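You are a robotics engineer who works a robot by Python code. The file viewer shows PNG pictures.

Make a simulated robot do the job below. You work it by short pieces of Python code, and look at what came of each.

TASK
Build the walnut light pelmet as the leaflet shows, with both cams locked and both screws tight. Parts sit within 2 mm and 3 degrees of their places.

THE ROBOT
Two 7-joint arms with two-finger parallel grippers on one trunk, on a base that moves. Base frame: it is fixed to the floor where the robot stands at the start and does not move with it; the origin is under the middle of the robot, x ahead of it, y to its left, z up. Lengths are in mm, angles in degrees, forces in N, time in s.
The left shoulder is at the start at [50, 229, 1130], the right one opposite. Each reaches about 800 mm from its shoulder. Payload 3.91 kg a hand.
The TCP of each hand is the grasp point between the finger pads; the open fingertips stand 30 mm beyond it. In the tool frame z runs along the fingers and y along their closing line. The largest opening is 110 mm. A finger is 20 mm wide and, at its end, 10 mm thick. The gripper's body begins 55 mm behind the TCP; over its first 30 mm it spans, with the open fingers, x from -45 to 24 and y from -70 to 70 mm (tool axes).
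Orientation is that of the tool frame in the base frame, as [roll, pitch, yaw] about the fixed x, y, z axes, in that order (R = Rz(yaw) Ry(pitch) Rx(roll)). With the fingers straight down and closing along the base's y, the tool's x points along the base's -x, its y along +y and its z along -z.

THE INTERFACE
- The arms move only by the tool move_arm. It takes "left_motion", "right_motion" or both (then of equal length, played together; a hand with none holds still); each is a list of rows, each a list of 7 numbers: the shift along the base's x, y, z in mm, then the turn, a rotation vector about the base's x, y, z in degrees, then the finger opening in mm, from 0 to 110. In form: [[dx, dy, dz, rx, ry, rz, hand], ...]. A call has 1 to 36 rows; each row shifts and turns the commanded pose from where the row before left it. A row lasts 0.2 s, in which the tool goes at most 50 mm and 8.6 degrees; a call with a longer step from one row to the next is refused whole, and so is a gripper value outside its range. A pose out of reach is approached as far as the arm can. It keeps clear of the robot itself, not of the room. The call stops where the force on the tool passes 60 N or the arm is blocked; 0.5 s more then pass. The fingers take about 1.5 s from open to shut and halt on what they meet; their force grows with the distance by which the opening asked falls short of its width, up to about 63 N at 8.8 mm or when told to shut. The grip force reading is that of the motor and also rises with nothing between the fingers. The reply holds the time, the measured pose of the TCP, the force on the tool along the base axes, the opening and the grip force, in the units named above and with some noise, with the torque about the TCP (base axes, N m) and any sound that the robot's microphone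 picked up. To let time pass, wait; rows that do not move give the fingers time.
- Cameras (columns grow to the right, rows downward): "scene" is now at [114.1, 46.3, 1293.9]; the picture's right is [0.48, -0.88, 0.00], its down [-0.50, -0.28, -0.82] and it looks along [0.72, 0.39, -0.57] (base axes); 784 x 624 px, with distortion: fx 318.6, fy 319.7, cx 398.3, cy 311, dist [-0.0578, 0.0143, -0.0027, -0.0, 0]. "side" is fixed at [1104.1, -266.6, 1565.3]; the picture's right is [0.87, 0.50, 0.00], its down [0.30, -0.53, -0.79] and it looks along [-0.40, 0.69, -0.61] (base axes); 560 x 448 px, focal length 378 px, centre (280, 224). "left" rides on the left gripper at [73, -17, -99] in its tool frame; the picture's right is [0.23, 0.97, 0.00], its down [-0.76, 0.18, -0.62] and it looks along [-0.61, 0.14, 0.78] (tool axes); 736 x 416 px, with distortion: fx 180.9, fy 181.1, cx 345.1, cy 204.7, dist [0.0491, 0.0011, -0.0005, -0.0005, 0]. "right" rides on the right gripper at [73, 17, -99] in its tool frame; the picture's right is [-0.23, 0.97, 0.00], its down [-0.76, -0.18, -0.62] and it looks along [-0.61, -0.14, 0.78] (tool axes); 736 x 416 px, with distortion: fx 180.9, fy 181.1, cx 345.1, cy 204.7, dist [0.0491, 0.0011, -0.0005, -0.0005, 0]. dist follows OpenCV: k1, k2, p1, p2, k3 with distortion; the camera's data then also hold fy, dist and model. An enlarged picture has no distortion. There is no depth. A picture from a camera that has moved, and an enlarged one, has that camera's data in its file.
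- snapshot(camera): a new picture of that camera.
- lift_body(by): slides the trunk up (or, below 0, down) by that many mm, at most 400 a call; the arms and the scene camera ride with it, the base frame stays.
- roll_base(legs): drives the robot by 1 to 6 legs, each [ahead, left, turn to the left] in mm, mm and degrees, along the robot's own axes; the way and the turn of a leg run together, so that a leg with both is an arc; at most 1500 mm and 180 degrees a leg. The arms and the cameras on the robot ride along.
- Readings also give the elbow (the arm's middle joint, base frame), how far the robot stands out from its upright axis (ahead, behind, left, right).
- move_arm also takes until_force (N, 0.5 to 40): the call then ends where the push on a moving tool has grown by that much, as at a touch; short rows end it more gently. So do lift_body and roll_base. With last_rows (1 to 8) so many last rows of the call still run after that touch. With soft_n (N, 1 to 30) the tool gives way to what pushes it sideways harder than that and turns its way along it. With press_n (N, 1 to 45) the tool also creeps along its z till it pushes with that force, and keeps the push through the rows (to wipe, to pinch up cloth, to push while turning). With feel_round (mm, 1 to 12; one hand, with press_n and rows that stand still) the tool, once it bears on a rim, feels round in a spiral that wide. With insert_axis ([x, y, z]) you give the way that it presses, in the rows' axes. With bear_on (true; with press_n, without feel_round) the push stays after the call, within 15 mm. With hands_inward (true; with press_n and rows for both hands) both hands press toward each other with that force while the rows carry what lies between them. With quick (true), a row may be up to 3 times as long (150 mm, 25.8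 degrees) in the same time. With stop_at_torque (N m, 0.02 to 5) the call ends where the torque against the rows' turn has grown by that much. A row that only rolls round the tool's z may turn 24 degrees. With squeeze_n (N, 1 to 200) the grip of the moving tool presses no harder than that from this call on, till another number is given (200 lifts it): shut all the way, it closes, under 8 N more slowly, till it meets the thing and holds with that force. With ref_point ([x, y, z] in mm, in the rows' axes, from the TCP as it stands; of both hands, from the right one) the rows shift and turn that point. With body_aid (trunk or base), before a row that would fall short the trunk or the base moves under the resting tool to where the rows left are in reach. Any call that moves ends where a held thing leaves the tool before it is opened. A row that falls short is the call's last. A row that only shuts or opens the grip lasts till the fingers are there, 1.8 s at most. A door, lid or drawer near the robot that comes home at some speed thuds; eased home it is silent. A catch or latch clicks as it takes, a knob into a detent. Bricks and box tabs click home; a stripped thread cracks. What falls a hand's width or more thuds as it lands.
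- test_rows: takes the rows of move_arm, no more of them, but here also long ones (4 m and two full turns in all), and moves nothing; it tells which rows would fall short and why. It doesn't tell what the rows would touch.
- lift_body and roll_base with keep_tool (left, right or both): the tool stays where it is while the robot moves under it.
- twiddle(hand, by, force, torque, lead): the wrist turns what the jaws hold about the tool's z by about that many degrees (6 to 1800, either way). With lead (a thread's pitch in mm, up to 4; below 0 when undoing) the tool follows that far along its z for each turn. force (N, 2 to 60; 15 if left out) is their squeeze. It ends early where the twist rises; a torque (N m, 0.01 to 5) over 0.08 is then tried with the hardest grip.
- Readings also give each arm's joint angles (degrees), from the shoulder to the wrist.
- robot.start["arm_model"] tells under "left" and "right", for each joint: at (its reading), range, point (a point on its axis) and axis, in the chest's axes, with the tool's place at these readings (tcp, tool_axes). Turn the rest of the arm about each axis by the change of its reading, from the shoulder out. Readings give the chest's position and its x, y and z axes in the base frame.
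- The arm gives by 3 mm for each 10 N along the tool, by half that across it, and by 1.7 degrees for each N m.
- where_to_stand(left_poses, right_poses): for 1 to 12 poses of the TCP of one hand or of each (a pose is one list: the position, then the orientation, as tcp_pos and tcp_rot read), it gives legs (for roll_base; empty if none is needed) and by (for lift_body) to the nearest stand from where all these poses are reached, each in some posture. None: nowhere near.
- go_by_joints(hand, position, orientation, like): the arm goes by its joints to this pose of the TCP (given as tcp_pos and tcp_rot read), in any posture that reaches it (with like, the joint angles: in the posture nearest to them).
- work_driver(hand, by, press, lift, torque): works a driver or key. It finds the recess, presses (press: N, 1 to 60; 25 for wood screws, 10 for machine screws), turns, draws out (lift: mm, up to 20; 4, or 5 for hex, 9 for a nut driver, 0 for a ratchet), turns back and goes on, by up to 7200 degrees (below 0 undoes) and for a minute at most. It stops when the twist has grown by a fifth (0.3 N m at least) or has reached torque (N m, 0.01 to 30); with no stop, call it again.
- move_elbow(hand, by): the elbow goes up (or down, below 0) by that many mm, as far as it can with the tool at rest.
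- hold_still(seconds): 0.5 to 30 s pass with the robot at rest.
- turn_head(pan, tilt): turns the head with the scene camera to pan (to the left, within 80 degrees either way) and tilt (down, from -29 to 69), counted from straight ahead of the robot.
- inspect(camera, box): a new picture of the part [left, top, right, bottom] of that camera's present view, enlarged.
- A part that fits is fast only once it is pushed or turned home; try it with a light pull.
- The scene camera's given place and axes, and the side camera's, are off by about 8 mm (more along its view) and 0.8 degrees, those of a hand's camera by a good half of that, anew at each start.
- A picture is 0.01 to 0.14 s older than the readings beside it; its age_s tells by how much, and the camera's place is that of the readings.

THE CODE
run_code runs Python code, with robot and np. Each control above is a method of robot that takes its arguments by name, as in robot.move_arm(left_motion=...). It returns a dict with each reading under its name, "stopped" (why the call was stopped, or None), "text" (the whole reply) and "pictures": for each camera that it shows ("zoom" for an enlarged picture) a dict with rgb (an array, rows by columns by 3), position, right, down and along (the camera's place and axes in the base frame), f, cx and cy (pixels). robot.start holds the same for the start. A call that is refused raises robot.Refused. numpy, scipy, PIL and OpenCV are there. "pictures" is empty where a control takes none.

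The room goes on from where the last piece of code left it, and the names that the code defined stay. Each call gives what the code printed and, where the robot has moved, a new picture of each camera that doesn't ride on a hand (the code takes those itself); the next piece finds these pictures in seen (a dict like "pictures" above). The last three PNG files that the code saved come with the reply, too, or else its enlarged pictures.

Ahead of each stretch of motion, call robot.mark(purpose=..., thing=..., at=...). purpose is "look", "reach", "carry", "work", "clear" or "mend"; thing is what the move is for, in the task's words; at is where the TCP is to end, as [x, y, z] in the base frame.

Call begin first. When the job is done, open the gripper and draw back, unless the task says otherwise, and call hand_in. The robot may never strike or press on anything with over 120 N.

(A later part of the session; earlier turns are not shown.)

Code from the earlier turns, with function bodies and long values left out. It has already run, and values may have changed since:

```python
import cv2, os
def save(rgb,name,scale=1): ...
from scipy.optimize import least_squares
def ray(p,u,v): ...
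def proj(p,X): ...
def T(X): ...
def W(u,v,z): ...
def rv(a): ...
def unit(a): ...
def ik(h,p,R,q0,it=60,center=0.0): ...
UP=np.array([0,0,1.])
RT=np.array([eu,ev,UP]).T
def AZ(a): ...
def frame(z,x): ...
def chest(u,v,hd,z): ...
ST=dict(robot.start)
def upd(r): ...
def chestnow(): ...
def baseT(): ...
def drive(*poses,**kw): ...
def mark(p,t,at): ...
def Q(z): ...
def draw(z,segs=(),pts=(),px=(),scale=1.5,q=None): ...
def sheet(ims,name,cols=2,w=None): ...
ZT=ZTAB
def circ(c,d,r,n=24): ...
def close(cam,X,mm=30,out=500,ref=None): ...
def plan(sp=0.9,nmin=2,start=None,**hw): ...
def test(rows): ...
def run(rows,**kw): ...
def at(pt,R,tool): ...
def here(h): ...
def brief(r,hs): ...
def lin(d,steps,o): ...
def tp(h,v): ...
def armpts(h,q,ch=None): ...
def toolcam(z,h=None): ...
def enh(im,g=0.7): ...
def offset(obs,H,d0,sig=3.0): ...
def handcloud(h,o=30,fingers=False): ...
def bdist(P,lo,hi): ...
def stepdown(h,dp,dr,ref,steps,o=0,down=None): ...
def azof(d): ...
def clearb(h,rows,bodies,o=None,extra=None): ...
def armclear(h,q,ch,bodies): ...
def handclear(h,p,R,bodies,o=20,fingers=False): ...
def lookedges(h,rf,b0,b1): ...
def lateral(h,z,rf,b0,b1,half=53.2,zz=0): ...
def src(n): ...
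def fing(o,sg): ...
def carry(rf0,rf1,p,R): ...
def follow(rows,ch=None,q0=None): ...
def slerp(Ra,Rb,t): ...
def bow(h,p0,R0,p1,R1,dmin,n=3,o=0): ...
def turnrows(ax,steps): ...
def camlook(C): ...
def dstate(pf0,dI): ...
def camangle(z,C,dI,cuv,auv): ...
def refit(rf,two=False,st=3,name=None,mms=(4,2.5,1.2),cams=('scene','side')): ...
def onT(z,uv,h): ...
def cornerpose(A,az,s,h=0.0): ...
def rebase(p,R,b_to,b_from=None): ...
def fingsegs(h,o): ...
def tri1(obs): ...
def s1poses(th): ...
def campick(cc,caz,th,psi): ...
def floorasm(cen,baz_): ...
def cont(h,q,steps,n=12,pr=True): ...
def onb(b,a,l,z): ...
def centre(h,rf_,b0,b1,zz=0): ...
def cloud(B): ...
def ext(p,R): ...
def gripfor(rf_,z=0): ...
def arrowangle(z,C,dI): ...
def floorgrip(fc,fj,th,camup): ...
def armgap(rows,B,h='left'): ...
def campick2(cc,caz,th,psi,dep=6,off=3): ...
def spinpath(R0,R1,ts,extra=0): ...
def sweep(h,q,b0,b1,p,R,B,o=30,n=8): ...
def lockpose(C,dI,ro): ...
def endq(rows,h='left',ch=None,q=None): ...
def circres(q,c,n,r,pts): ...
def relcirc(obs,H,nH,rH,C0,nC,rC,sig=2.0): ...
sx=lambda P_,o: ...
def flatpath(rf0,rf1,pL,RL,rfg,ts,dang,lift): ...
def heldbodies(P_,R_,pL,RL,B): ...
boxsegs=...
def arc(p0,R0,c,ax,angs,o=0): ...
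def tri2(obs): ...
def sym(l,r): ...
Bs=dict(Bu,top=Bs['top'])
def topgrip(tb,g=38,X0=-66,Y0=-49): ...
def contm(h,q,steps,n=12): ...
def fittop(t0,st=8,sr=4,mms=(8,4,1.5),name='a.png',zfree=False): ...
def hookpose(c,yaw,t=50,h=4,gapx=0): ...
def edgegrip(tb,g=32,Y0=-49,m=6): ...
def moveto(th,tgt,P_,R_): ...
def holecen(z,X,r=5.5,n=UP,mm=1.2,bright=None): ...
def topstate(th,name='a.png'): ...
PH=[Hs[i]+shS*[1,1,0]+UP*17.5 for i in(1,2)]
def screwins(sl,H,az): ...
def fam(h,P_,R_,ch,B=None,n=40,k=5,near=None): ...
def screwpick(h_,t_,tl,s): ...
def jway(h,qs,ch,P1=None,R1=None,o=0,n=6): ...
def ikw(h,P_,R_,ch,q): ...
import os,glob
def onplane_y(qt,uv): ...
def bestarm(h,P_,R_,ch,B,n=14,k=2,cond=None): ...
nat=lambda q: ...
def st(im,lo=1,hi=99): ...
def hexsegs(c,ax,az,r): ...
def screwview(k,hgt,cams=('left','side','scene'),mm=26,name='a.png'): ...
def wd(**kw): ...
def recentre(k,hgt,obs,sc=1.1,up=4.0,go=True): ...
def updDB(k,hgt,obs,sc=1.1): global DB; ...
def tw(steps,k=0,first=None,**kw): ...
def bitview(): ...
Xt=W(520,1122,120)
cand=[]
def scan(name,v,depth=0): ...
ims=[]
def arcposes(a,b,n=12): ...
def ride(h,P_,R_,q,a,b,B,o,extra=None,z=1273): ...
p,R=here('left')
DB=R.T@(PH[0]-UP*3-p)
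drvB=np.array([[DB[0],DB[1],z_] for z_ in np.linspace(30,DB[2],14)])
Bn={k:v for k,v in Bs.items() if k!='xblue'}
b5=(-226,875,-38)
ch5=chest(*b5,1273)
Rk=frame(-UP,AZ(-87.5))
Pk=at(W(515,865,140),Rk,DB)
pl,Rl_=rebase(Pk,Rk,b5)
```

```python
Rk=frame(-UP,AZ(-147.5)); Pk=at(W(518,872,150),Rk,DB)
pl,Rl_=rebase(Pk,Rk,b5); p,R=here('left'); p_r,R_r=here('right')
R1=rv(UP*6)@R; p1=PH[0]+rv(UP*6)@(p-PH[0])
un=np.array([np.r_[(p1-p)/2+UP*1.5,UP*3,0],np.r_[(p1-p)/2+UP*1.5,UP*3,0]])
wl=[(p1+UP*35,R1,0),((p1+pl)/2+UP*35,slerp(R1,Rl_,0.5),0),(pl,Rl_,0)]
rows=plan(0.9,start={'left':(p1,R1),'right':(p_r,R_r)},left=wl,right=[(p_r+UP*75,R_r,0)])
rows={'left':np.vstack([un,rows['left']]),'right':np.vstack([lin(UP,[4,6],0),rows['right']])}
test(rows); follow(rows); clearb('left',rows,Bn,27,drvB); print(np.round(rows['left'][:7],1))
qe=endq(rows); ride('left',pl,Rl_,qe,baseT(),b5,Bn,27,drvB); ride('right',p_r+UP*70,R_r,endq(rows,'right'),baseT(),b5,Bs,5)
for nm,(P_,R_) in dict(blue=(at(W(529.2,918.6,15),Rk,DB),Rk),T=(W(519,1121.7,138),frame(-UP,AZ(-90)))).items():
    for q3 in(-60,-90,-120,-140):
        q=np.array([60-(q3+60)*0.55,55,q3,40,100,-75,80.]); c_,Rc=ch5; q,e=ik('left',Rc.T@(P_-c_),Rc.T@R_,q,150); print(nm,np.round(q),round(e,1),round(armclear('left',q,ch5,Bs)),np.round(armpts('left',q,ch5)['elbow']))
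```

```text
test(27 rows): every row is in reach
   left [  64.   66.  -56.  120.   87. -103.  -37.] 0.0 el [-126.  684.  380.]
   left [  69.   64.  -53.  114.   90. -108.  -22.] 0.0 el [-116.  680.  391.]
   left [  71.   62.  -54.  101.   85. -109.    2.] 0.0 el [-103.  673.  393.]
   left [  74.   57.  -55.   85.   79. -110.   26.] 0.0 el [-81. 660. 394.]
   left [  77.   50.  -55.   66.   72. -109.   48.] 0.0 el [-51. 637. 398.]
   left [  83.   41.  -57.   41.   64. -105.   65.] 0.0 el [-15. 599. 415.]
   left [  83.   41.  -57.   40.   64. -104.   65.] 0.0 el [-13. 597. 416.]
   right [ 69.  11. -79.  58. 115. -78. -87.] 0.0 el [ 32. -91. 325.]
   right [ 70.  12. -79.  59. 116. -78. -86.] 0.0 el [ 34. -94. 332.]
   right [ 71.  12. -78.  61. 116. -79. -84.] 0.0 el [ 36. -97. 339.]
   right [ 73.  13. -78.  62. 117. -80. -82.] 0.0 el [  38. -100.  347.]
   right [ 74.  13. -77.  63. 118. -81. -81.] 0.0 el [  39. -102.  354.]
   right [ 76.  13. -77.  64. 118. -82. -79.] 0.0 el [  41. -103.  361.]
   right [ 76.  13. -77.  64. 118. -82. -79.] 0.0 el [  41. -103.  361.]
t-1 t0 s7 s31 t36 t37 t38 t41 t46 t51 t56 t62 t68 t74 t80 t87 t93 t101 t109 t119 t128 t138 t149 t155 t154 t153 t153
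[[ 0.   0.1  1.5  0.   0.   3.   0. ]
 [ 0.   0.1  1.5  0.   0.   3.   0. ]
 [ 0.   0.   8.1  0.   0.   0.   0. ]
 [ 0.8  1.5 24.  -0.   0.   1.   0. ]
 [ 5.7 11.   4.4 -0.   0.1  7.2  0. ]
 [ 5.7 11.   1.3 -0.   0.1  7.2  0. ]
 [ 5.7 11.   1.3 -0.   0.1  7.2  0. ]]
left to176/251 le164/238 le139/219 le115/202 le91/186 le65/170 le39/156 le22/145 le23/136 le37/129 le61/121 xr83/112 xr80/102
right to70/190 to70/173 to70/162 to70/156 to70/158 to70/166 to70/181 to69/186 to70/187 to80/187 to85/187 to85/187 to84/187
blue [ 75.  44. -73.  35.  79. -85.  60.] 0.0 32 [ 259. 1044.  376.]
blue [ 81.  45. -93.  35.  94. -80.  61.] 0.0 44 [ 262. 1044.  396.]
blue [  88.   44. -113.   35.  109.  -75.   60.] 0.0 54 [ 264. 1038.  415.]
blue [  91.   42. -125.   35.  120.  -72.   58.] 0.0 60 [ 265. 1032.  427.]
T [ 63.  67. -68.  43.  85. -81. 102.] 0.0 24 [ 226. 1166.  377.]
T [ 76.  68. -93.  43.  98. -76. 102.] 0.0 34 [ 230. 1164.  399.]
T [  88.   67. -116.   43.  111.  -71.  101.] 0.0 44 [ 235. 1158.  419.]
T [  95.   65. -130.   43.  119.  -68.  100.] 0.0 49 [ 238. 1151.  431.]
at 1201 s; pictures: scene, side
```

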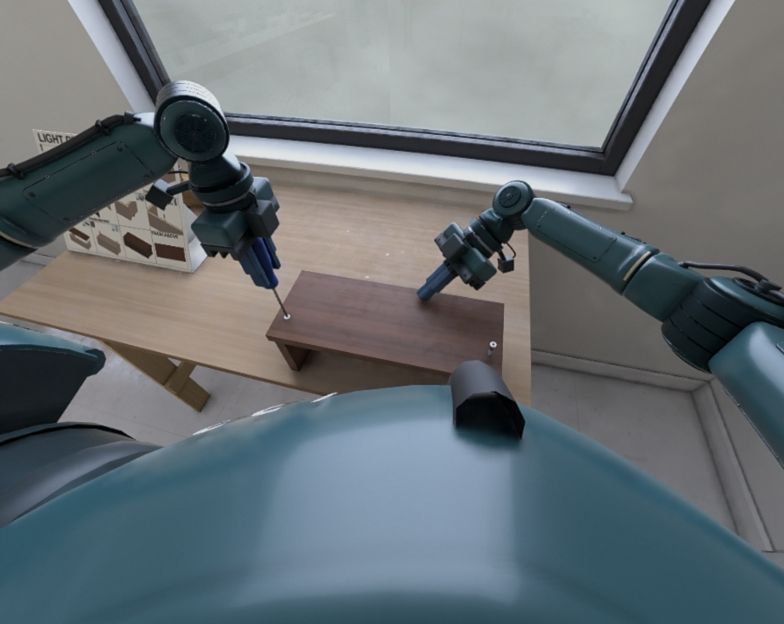

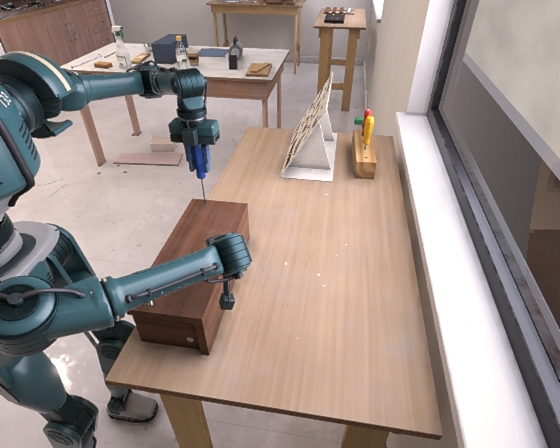

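```python
Pk=at(W(515,840,150),Rk,DB); pl,Rl_=rebase(Pk,Rk,b5)
wl=[(p1+UP*35,R1,0),((p1+pl)/2+UP*35,slerp(R1,Rl_,0.5),0),(pl,Rl_,0)]
rows=plan(0.9,start={'left':(p1,R1),'right':(p_r,R_r)},left=wl,right=[(p_r+UP*75,R_r,0)])
rows={'left':np.vstack([un,rows['left']]),'right':np.vstack([lin(UP,[4,6],0),rows['right']])}
t=test(rows); ride('left',pl,Rl_,endq(rows),baseT(),b5,Bn,27,drvB)
mark('carry','hex driver',at(W(529.2,918.6,15),Rk,DB))
r=run(rows)
p,R=here('left')
zl=close('left',tp('left',(0,0,70)),40,600); zS=close('side',PH[0],9,600); zC=close('scene',PH[0],9,600)
sheet([zl['rgb'],enh(zS['rgb']),enh(zC['rgb'])],'a.png',3)
```

```text
test(27 rows): every row is in reach
left to165/247 le182/252 le157/234 le132/215 le111/197 le92/180 le70/164 le52/150 le47/138 le50/130 le63/123 le85/115 xr90/106
  left T [292.21 615.23 286.35] read-cam [-0.15 -0.13 -0.2 ] F [-0.12 -0.6  -0.9 ] M [-0.02  0.02 -0.03] open 26.9 grip 62.6 q [84.0, 37.9, -59.0, 40.1, 65.7, -103.3, 66.3]
  right T [176.76 220.47 223.46] read-cam [-0.73  1.08  0.6 ] F [-0.42  0.59  0.2 ] M [ 0.01 -0.    0.01] open 0.0 grip 46.7 q [74.4, 13.6, -76.7, 64.3, 116.1, -81.5, -78.8]
  t 1207.4 stopped None chest z 1272.7 ["left joints allow a turn about the tool's z of: [240.0, -110.0]", "right joints allow a turn about the tool's z of: [270.0, -90.0]", 'stops so far: 3']
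at 1207 s; pictures: scene, side, a.png
```

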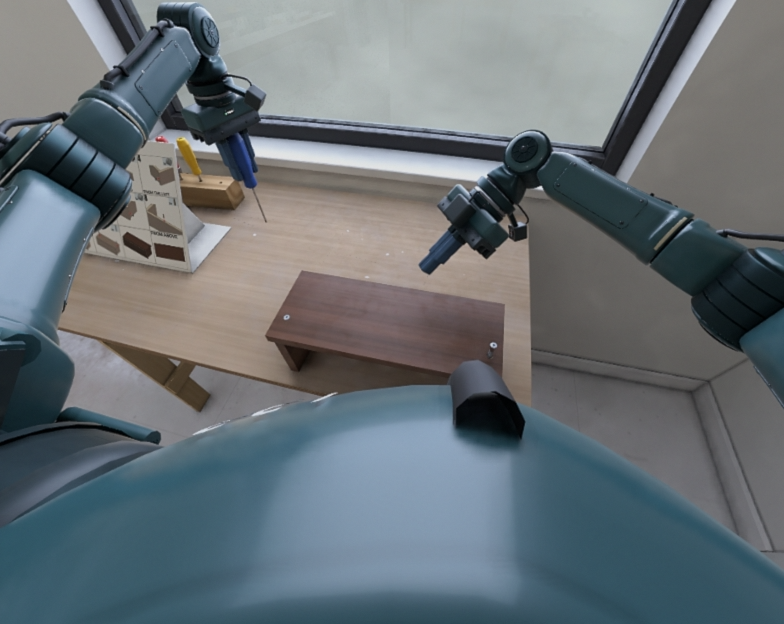

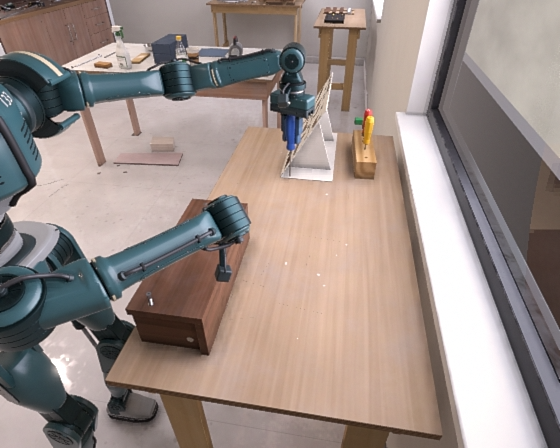

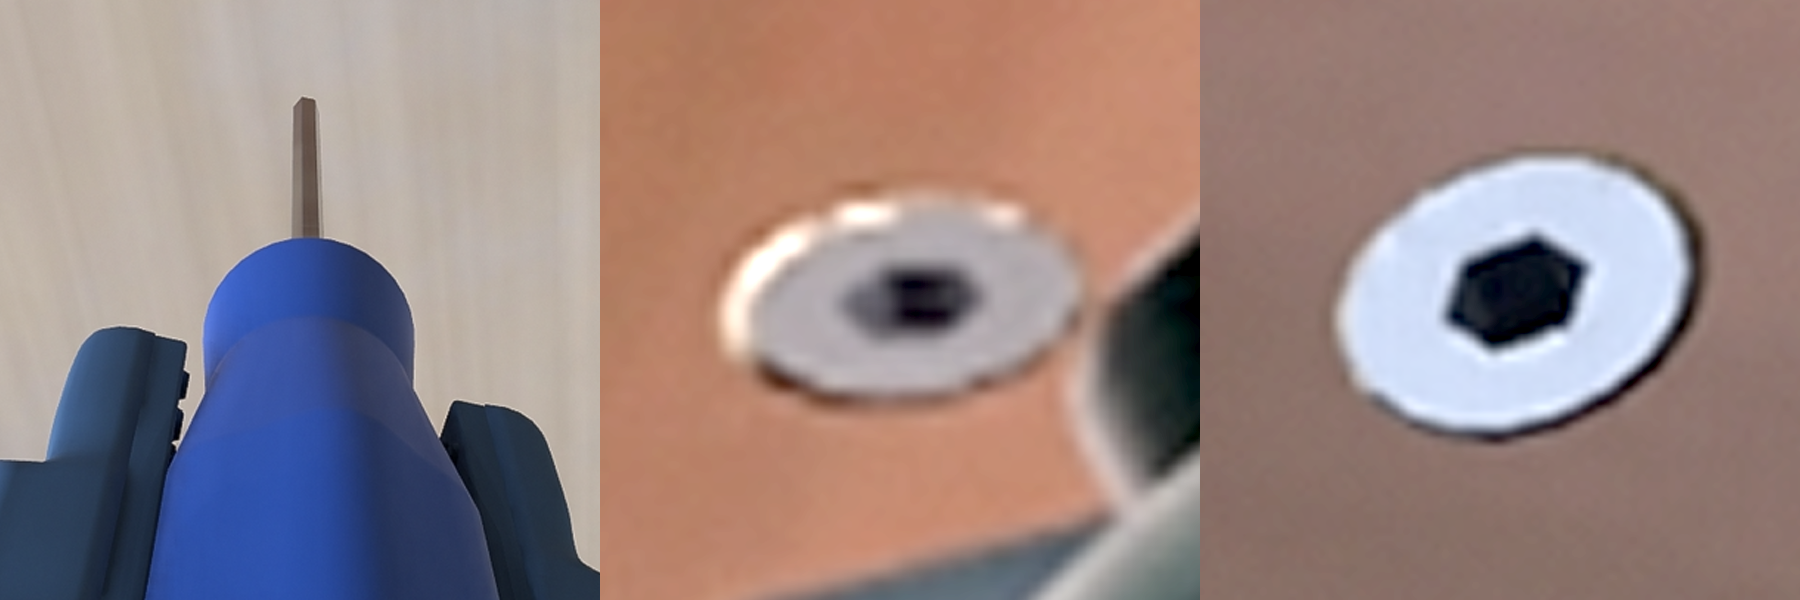

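```python
zC=close('scene',tp('left',DB),25,600); save(draw(zC,pts=[tp('left',DB)],scale=1),'b.png')
o,dd=ray(toolcam(zl),306,108); print('tip by hand camera at z',[(z_,np.round(o+dd*(z_-o[2])/dd[2],1)) for z_ in (136,139)])
r=drive(b5); brief(r,['left'])
p,R=here('left'); Hb=W(529.2,918.6,70)
zl=close('left',Hb,70,700); zS=close('side',Hb+UP*40,90,700)
sheet([draw(zl,circ(Hb,UP,5),scale=1.2),draw(zS,circ(Hb,UP,5),pts=[tp('left',DB)],scale=1.2)],'a.png')
```

```text
tip by hand camera at z [(136, array([  6.6,  -0.4, 136. ])), (139, array([  5.8,  -0.2, 139. ]))]
drive [[-149.  699.  -38.]] -> [-226.01  869.54  -37.97] None
  left T [516.17 843.67 286.92] read-cam [-0.99 -0.76 -1.17] F [ 0.63  0.51 -0.8 ] M [ 0.01 -0.01 -0.01] open 26.8 grip 62.6 q [83.9, 37.9, -59.0, 40.1, 65.7, -103.3, 66.3]
  t 1214.1 stopped None chest z 1273.1 ['stops so far: 3']
at 1214 s; pictures: scene, side, b.png, a.png
```

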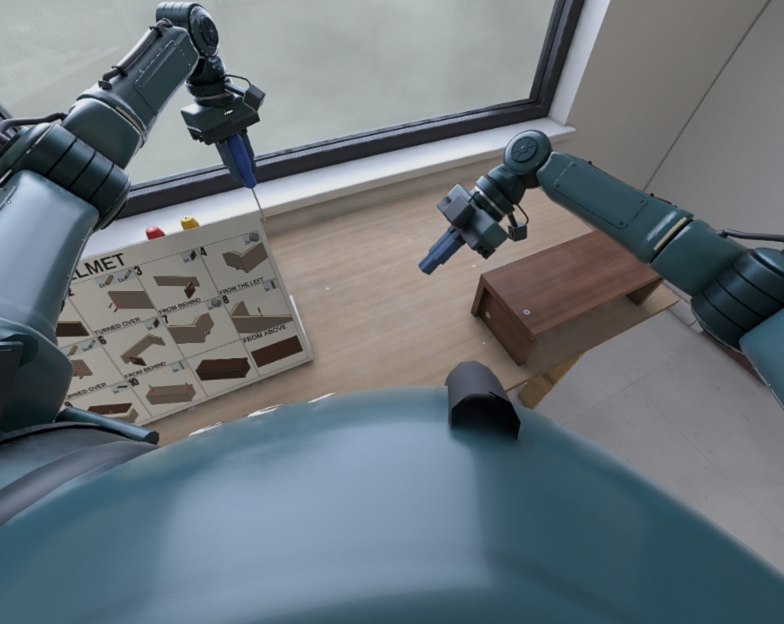

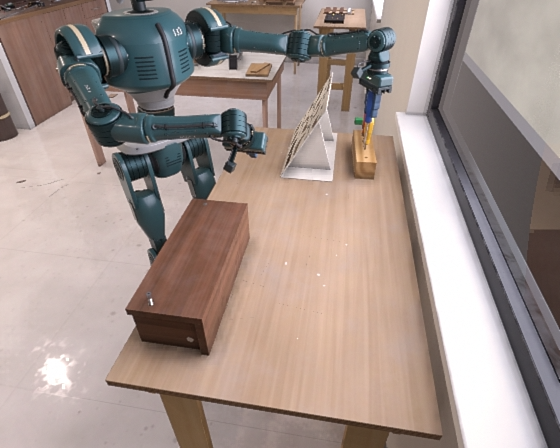

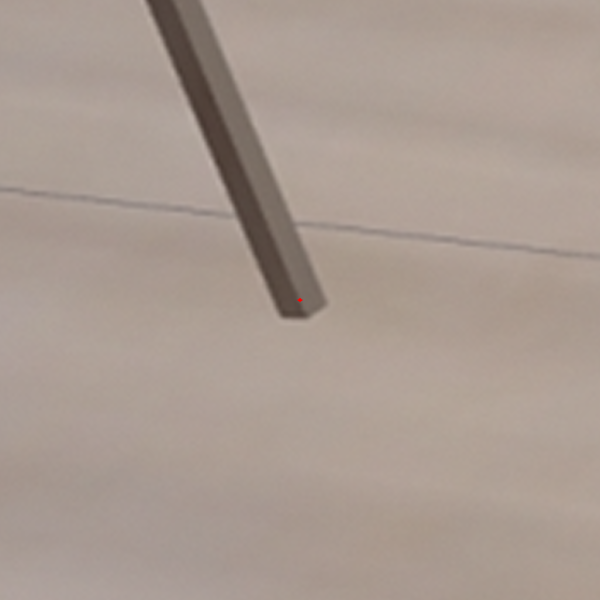

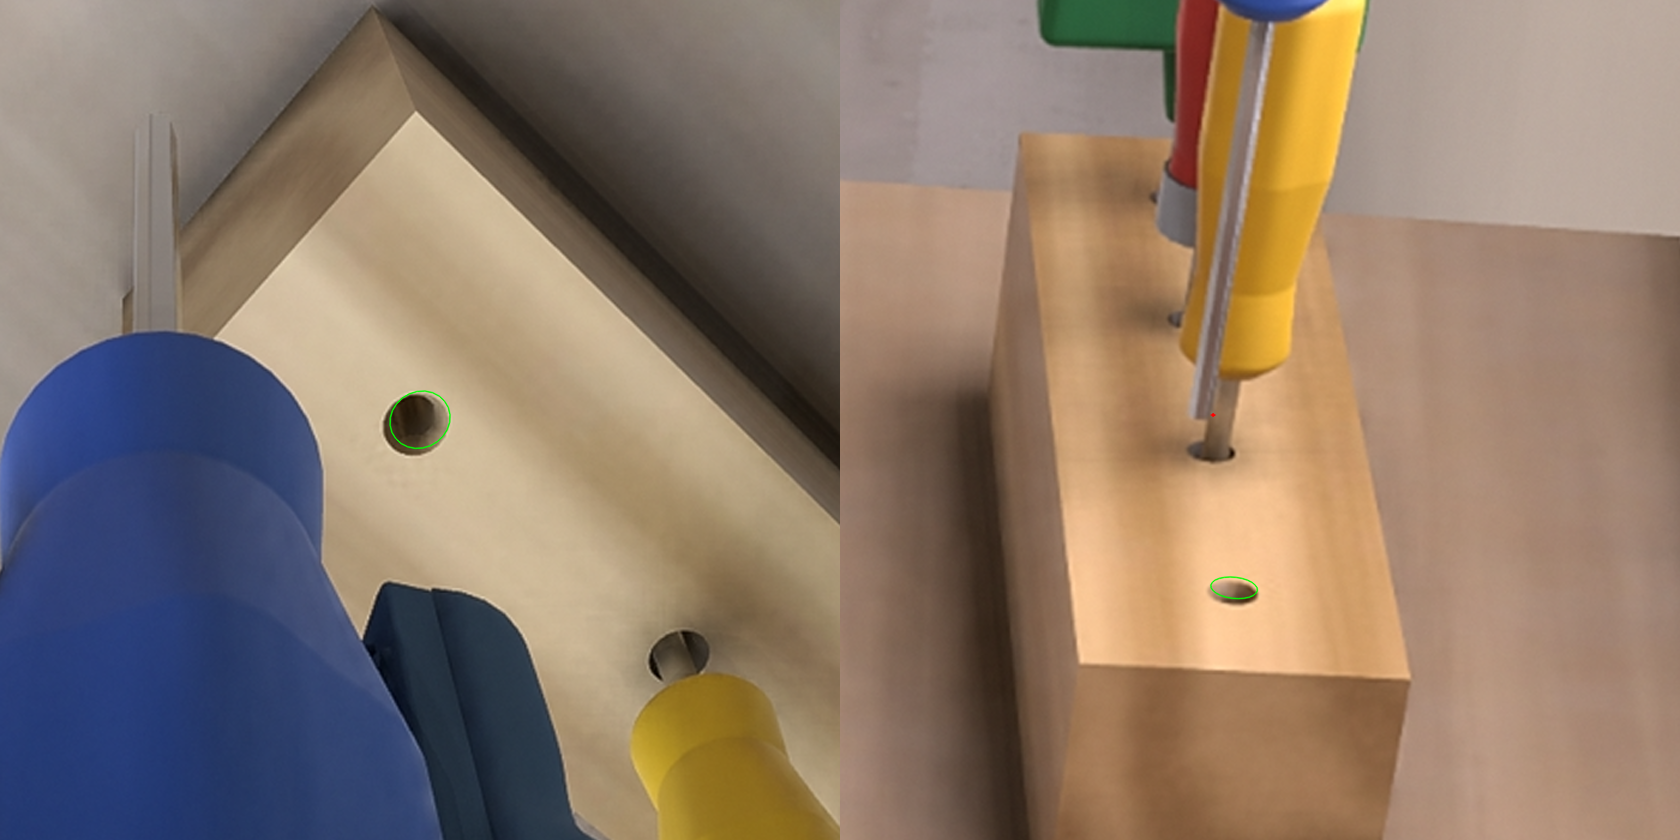

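```python
DB=np.array([5.9,-0.3,138.7]); drvB=np.array([[DB[0],DB[1],z_] for z_ in np.linspace(30,DB[2],14)])
Hb=onT(zl,(416/1.2,424/1.2),70); print(T(Hb))
r=upd(robot.move_elbow(hand='left',by=70)); brief(r,['left']); print(T(np.array(ST['left_elbow'])))
p,R=here('left'); Pk=at(Hb+UP*9,Rk,DB)
rows=plan(0.7,left=[(Pk+UP*25+(p-Pk)*0.1,Rk,0),(Pk,Rk,0)]); test(rows); clearb('left',rows,Bn,27,drvB); armgap(rows,Bs)
r=run(rows)
zl=close('left',Hb+UP*4,22,600); zS=close('side',Hb+UP*4,22,600)
sheet([zl['rgb'],zS['rgb']],'a.png')
```

```text
[530.12 918.64  70.  ]
  left T [516.16 843.77 286.9 ] read-cam [-0.95 -0.76 -1.25] F [-0.65  0.25 -0.1 ] M [-0.04 -0.01  0.01] open 26.8 grip 62.9 q [104.0, 38.4, -116.6, 40.0, 110.8, -87.2, 66.8]
  t 1215.9 stopped None chest z 1271.2 ['stops so far: 3']
[ 261.63 1007.57  484.35]
test(7 rows): every row is in reach
x84 x72 x56 x44 x25 x13 x9
arm [148, 144, 136, 127, 115, 107, 104]
  left T [534.48 921.97 217.02] read-cam [-0.41 -1.45 -0.26] F [ 0.3  -0.33 -0.3 ] M [ 0.01 -0.   -0.02] open 26.8 grip 62.7 q [96.6, 47.0, -114.6, 40.5, 108.3, -80.8, 61.4]
  t 1217.8 stopped None chest z 1271.2 ["left joints allow a turn about the tool's z of: [230.0, -110.0]", 'stops so far: 3']
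at 1218 s; pictures: scene, side, a.png
```

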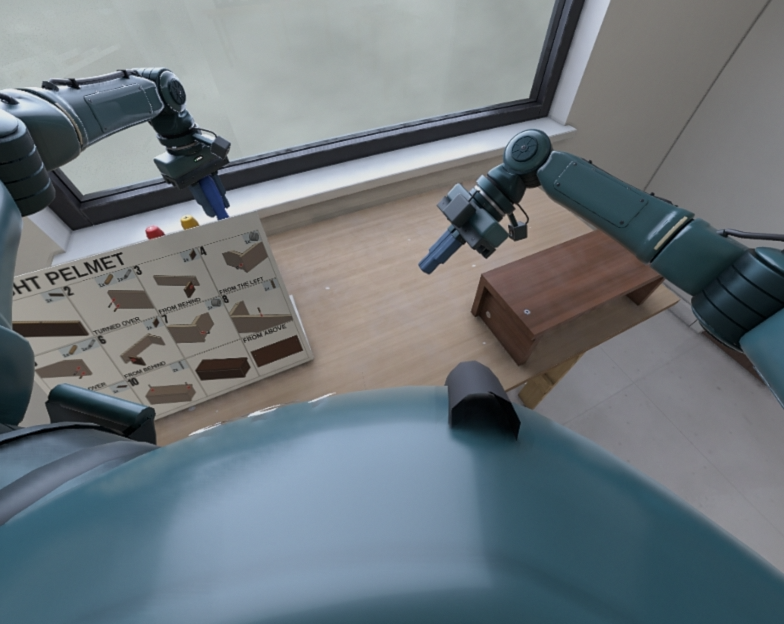

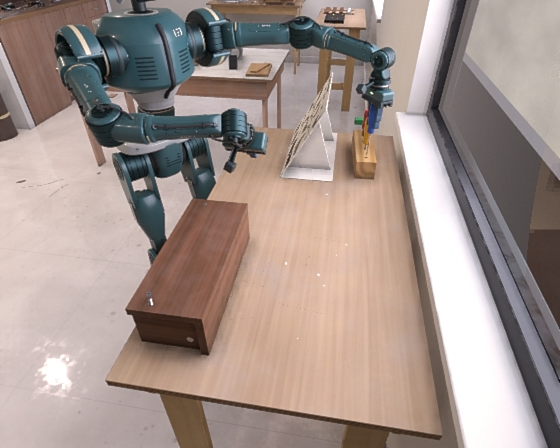

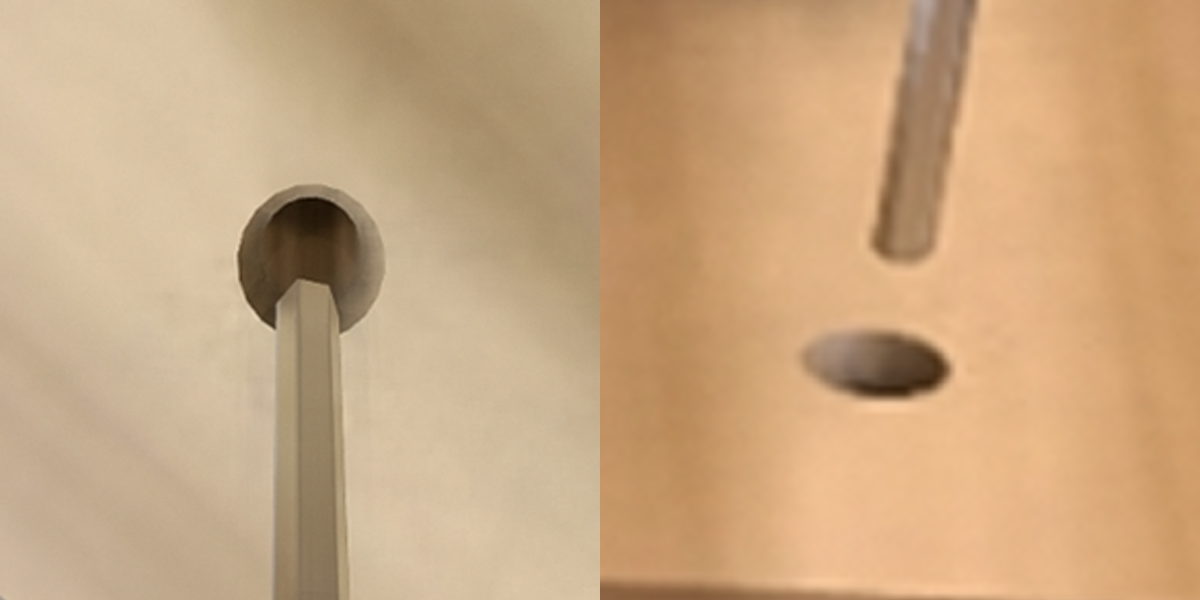

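```python
d=offset([(zl,(311,261),(308,308)),(zS,(276,363),(304,250))],Hb,Hb-tp('left',DB))
p,R=here('left'); rows=stepdown('left',d,np.zeros(3),p,[3,5,5,5,5,5,5,5,5,5,5,5,4,3],o=0); clearb('left',rows,{k:Bs[k] for k in('xyel','leaf')},38); armgap(rows,Bs)
r=run(rows,until_force=5)
zS=close('side',W(528,930,165),95,800); zl=close('left',tp('left',(0,0,40)),70,800)
sheet([zl['rgb'],zS['rgb']],'a.png')
```

```text
offset [-0.81 -0.44 -9.04] prior [ 0.86  0.3  -8.34] res [ 0.05 -0.07  0.06  0.   -0.43 -0.43 -0.24]
x14 x13 x13 x13 x13 x13 x13 x13 x13 x13 x13 x13 x10 x7
arm [99, 96, 92, 89, 85, 82, 78, 75, 71, 67, 64, 60, 57, 55]
  left T [533.54 919.87 153.35] read-cam [ 0.17 -0.28  0.3 ] F [-0.82  0.64 -0.7 ] M [-0.01 -0.05 -0.02] open 26.8 grip 63.1 q [87.0, 44.6, -112.5, 36.0, 109.2, -74.2, 59.4]
  t 1220.9 stopped None chest z 1278.7 ["left joints allow a turn about the tool's z of: [230.0, -110.0]", 'stops so far: 3']
at 1221 s; pictures: scene, side, a.png
```

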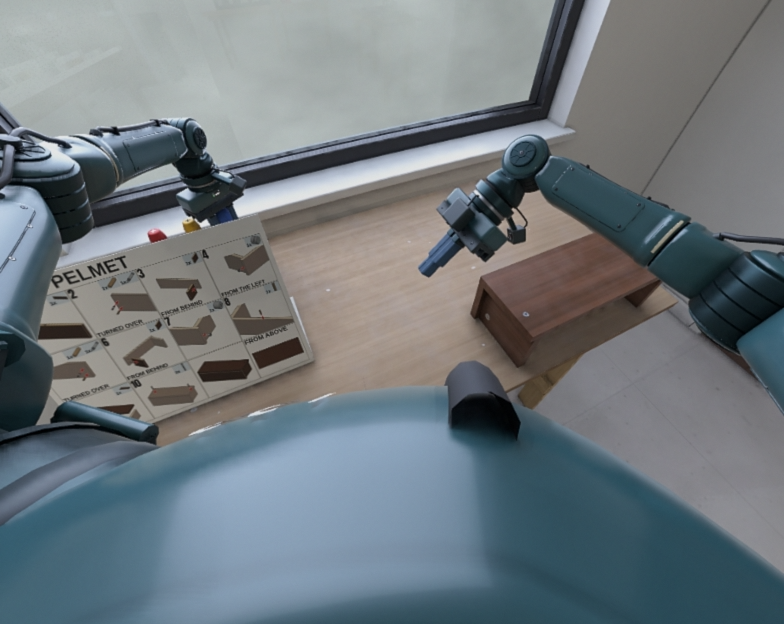

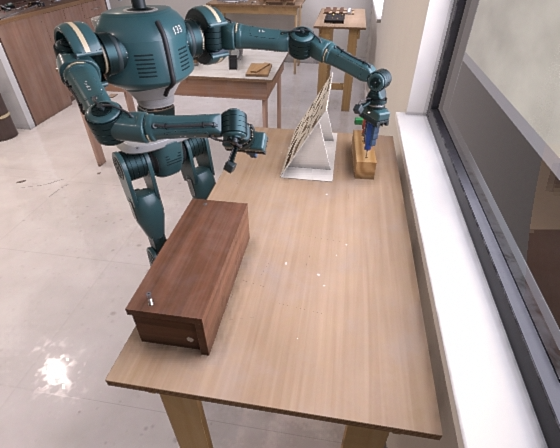

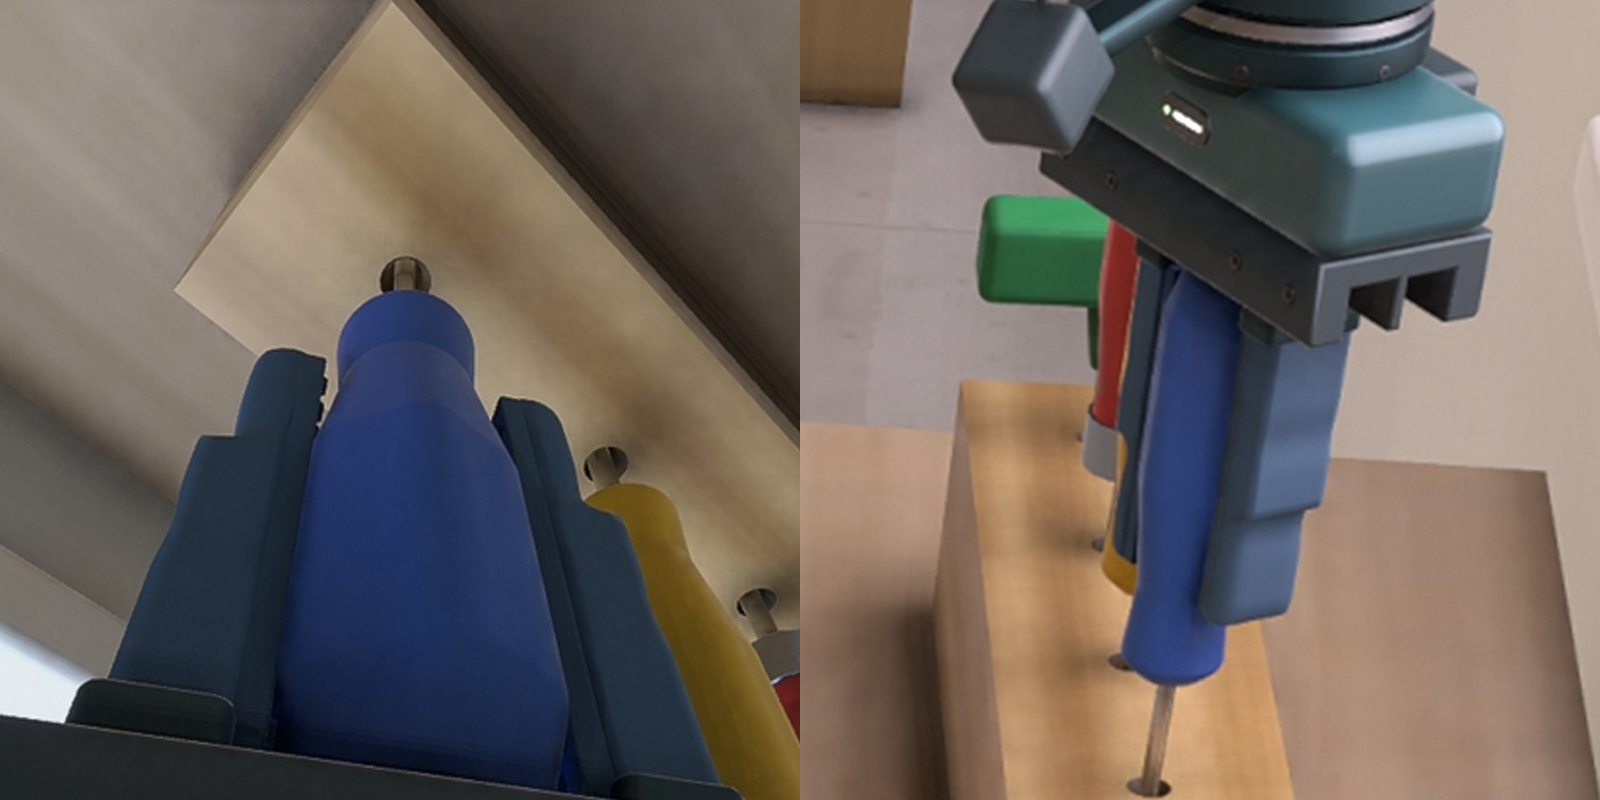

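```python
p,R=here('left'); RT_=frame(-UP,AZ(-90)); PT=W(518,1121.7,138)
mark('clear','hex driver',p+UP*95)
r=run({'left':np.vstack([[0,0,0,0,0,0,41],lin(UP,[12,25,30,20,8],41)])})
mark('reach','T-handled hex key',PT)
p,R=here('left')
rows=plan(0.8,left=[(W(525,1010,258),slerp(R,RT_,0.5),70),(W(519,1108,245),RT_,100),(PT+UP*48,RT_,100)]); t=test(rows); clearb('left',rows,Bs); armgap(rows,Bs)
if 'every row' in t:
    r=run(rows)
    zl=close('left',W(518,1121.7,125),65,800); zS=close('side',W(520,1050,150),110,800)
    sheet([draw(zl,boxsegs([Bs['xT']]),scale=1.1),draw(zS,scale=1.1)],'a.png')
```

```text
left T [533.77 921.93 247.71] read-cam [-0.27 -1.51  0.55] F [-0.17  0.39  0.8 ] M [-0.    0.02 -0.06] open 41.6 grip 0.1 q [97.9, 48.0, -110.4, 41.7, 104.5, -84.5, 62.9]
  t 1222.7 stopped None chest z 1278.7 ["left joints allow a turn about the tool's z of: [230.0, -110.0]", 'stops so far: 3']
test(14 rows): every row is in reach
x21 x20 x22 x24 x27 x27 x28 x31 x30 x32 x41 x37 x22 x18
arm [121, 123, 125, 127, 128, 127, 127, 125, 123, 121, 111, 93, 82, 79]
  left T [ 518.27 1121.62  186.88] read-cam [-0.11 -1.26 -0.23] F [ 0.6  -0.66  0.3 ] M [0.02 0.02 0.01] open 99.6 grip 0.1 q [97.7, 70.7, -118.3, 49.0, 105.9, -75.9, 103.5]
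  t 1226.0 stopped None chest z 1278.7 ["left joints allow a turn about the tool's z of: [270.0, -70.0]", 'stops so far: 3']
Traceback (most recent call last):
  File "code370", line 10, in <module>
    sheet([draw(zl,boxsegs([Bs['xT']]),scale=1.1),draw(zS,scale=1.1)],'a.png')
                   ~~~~~~~^^^^^^^^^^^^
  File "code243", line 7, in boxsegs
    for b in B.values():
             ^^^^^^^^
AttributeError: 'list' object has no attribute 'values'
at 1226 s; pictures: scene, side, 3586_zoom.png, 3588_zoom.png
```

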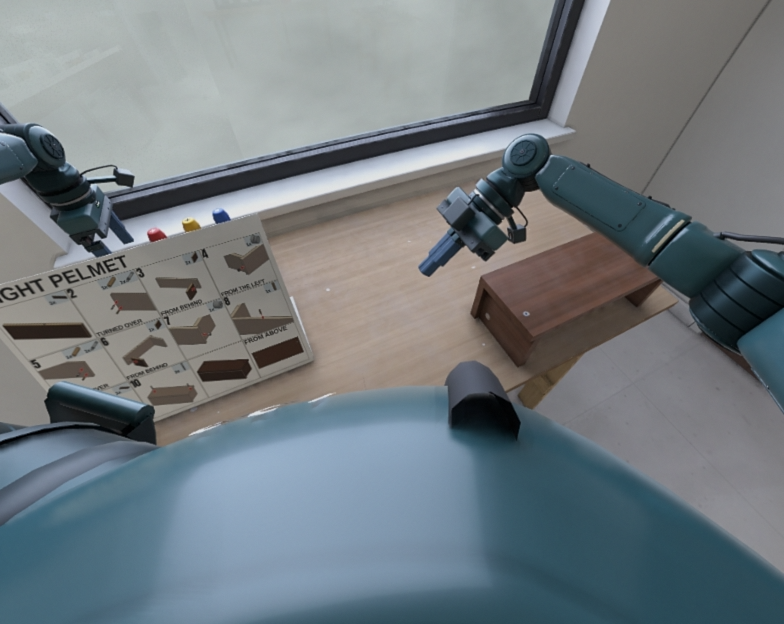

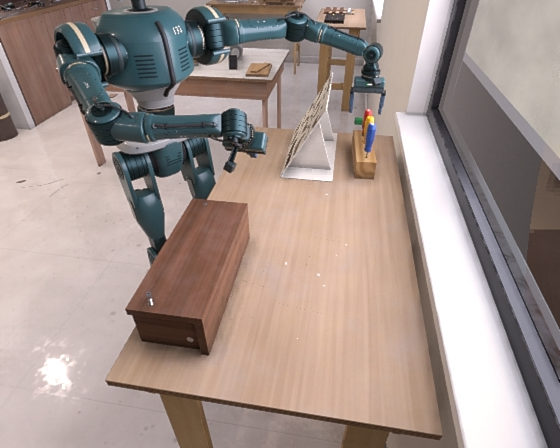

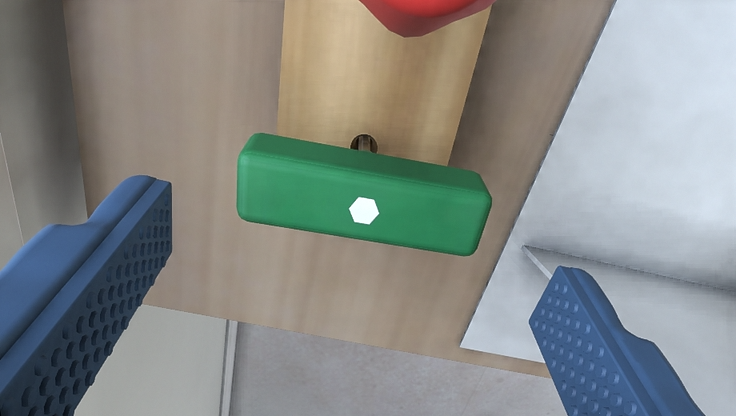

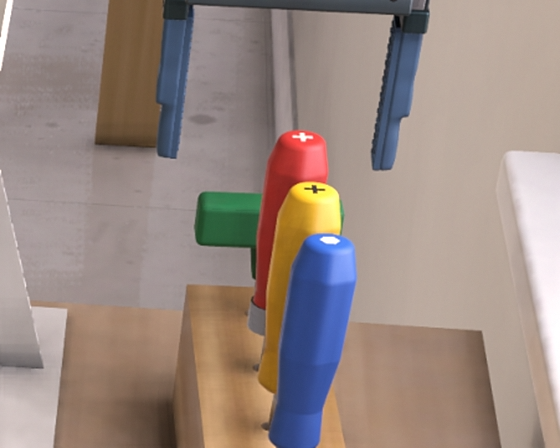

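```python
zl=close('left',W(517,1121.7,125),48,1000); zS=close('side',W(518,1122,125),50,800); save(zl['rgb'],'a.png'); save(zS['rgb'],'b.png')
```

```text
at 1226 s; pictures: a.png, b.png
```

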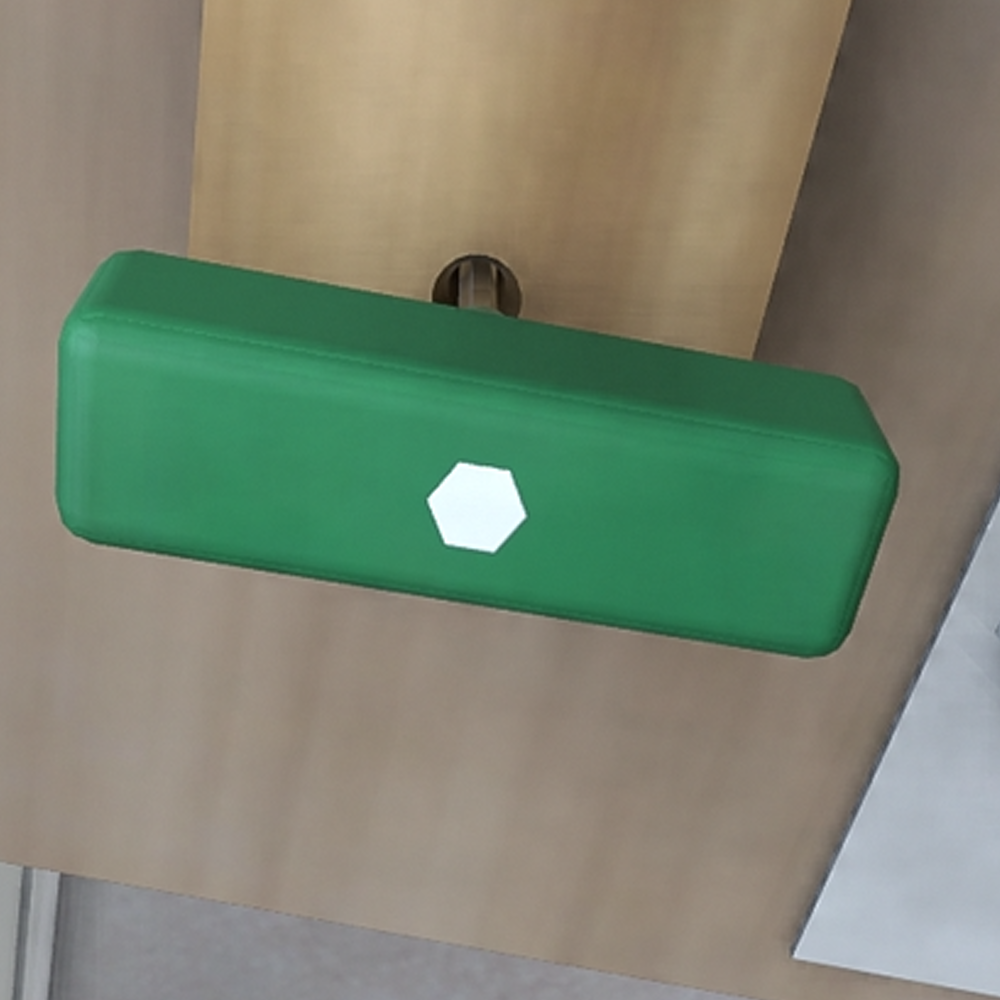

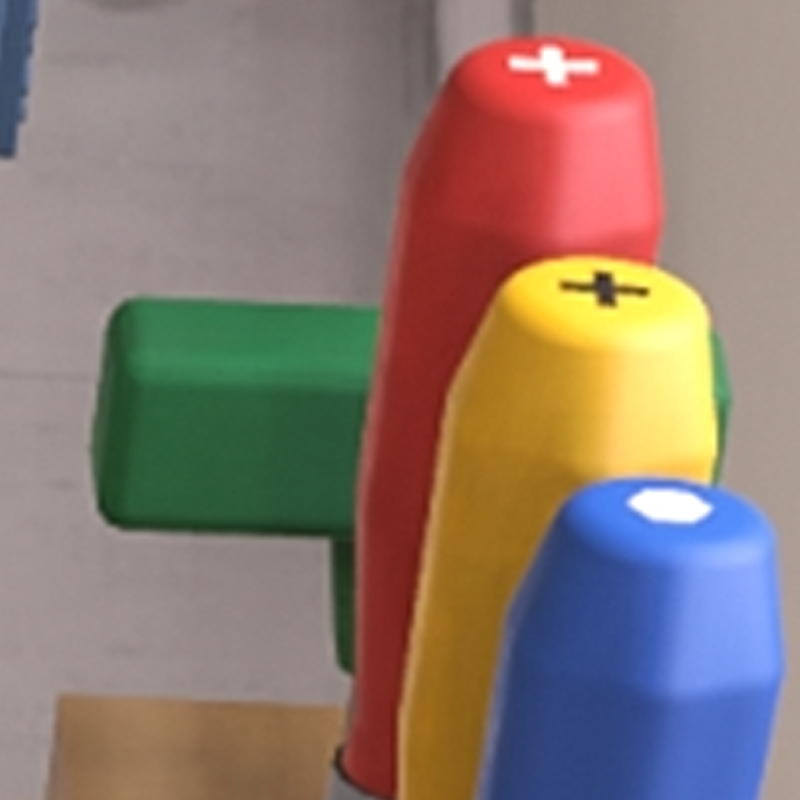

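```python
pl_=[(100,545),(450,601),(790,656),(150,251),(480,312),(830,377),(59,360),(56,490),(895,497),(855,620),(80,303),(110,263),(862,397),(893,450)]
ps_=[(145,297),(370,307),(130,528),(320,538),(106,330),(91,440),(93,470),(98,505),(731,405),(721,470),(724,350)]
ql,qS=Q(zl),Q(zS); mk=[(462,461),(510,467),(527,514),(494,553),(445,548),(426,501)]
def sdfray(o,dd,c,Rb,hf,r):
    dd=unit(dd); t0=(c-o)@dd; P=((o+np.outer(t0+np.linspace(-45,45,361),dd))-c)@Rb; qd=np.abs(P)-(hf-r)
    return (np.linalg.norm(np.maximum(qd,0),axis=1)+np.minimum(qd.max(1),0)-r).min()
sh70=onT(zl,(481,297),70); HT_=onT(zl,(476,300),70); print('shaft',T(sh70),'hole',T(HT_))
def fT(x):
    c=W(*x[:3]); Rb=RT@rv(x[3:6]); hf=x[6:9]/2; r=x[9]; sft=qS['right']*x[10]+qS['down']*x[11]; out=[]
    for uv in pl_: out.append(sdfray(*ray(ql,*uv),c,Rb,hf,r)/0.12)
    for uv in ps_: o,dd=ray(qS,*uv); out.append(sdfray(o+sft,dd,c,Rb,hf,r)/0.25)
    top=c+Rb[:,2]*hf[2]
    for uv,an in zip(mk,(-60,-120,180,120,60,0)):
        out+=list((proj(ql,top+Rb@np.array([4.5*np.cos(np.radians(an)),4.5*np.sin(np.radians(an)),0]))-uv)/2.0)
    s70=c+Rb[:,2]*((ZT+70-c[2])/Rb[2,2]); out+=list((s70-sh70)[:2]/0.5); out+=list(x[10:12]/1.0)
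    return np.array(out)
s=least_squares(fT,[517,1122,126,0,0,0,80,22,24,3.5,0,0],diff_step=1e-4,x_scale=1); print(s.x.round(2),np.sqrt((s.fun**2).mean()),np.sqrt(np.diag(np.linalg.inv(s.jac.T@s.jac))).round(2))
cT=W(*s.x[:3]); RbT=RT@rv(s.x[3:6]); hfT=s.x[6:9]/2
save(draw(zl,boxsegs({'a':dict(o=cT,R=RbT,lo=-hfT,hi=hfT)}),scale=1),'a.png')
```

```text
shaft [ 519.22 1120.83   70.  ] hole [ 519.73 1121.31   70.  ]
[ 519.83 1118.78  123.35    2.45    0.39    2.8    76.17   22.65   24.13    5.13    0.62   -0.19] 0.6632659225917659 [0.06 0.18 0.42 0.34 0.23 0.12 0.26 0.31 0.29 0.43 0.15 0.35]
at 1226 s; pictures: a.png
```

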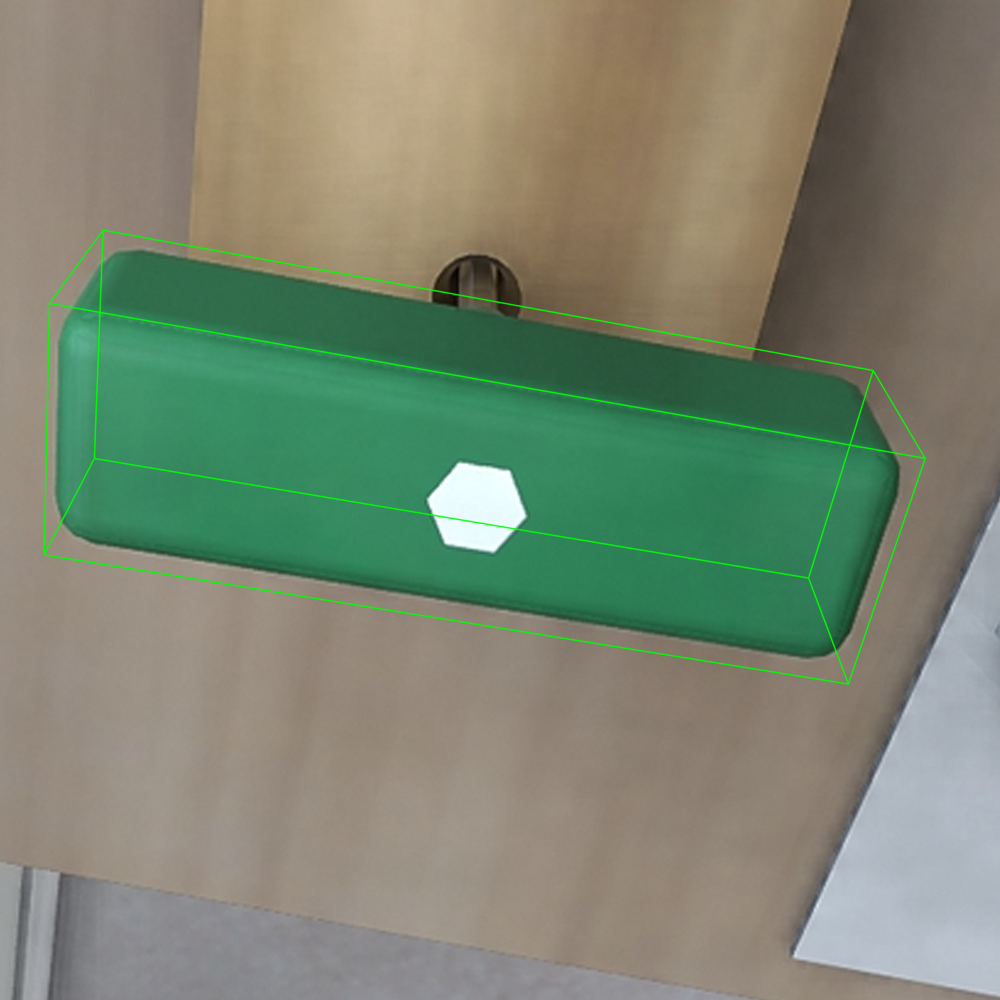

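```python
RTk=frame(-RbT[:,2],-RbT[:,1]); PTk=cT+RbT[:,2]*13; p,R=here('left')
rows=plan(0.5,left=[(PTk+RbT[:,2]*30,RTk,96),(PTk,RTk,92)]); test(rows); clearb('left',rows,{k:v for k,v in Bs.items() if k!='xT'}); armgap(rows,Bs)
r=run(rows)
p,R=here('left')
zl=close('left',cT,60,900); zS=close('side',cT+UP*20,80,900)
sheet([draw(zl,boxsegs({'a':dict(o=tp('left',(0,0,13)),R=R,lo=-hfT[[1,0,2]],hi=hfT[[1,0,2]])}),scale=1),zS['rgb']],'a.png')
```

```text
test(4 rows): every row is in reach
x47 x28 x24 x23
arm [76, 63, 50, 46]
  left T [ 520.33 1116.91  134.24] read-cam [-1.14 -0.82  0.42] F [ 0.19 -0.61  0.2 ] M [-0.01  0.    0.  ] open 92.7 grip 0.0 q [88.3, 66.4, -117.7, 44.4, 108.8, -70.3, 105.8]
  t 1227.1 stopped None chest z 1278.7 ["left joints allow a turn about the tool's z of: [270.0, -70.0]", 'stops so far: 3']
at 1227 s; pictures: scene, side, a.png
```

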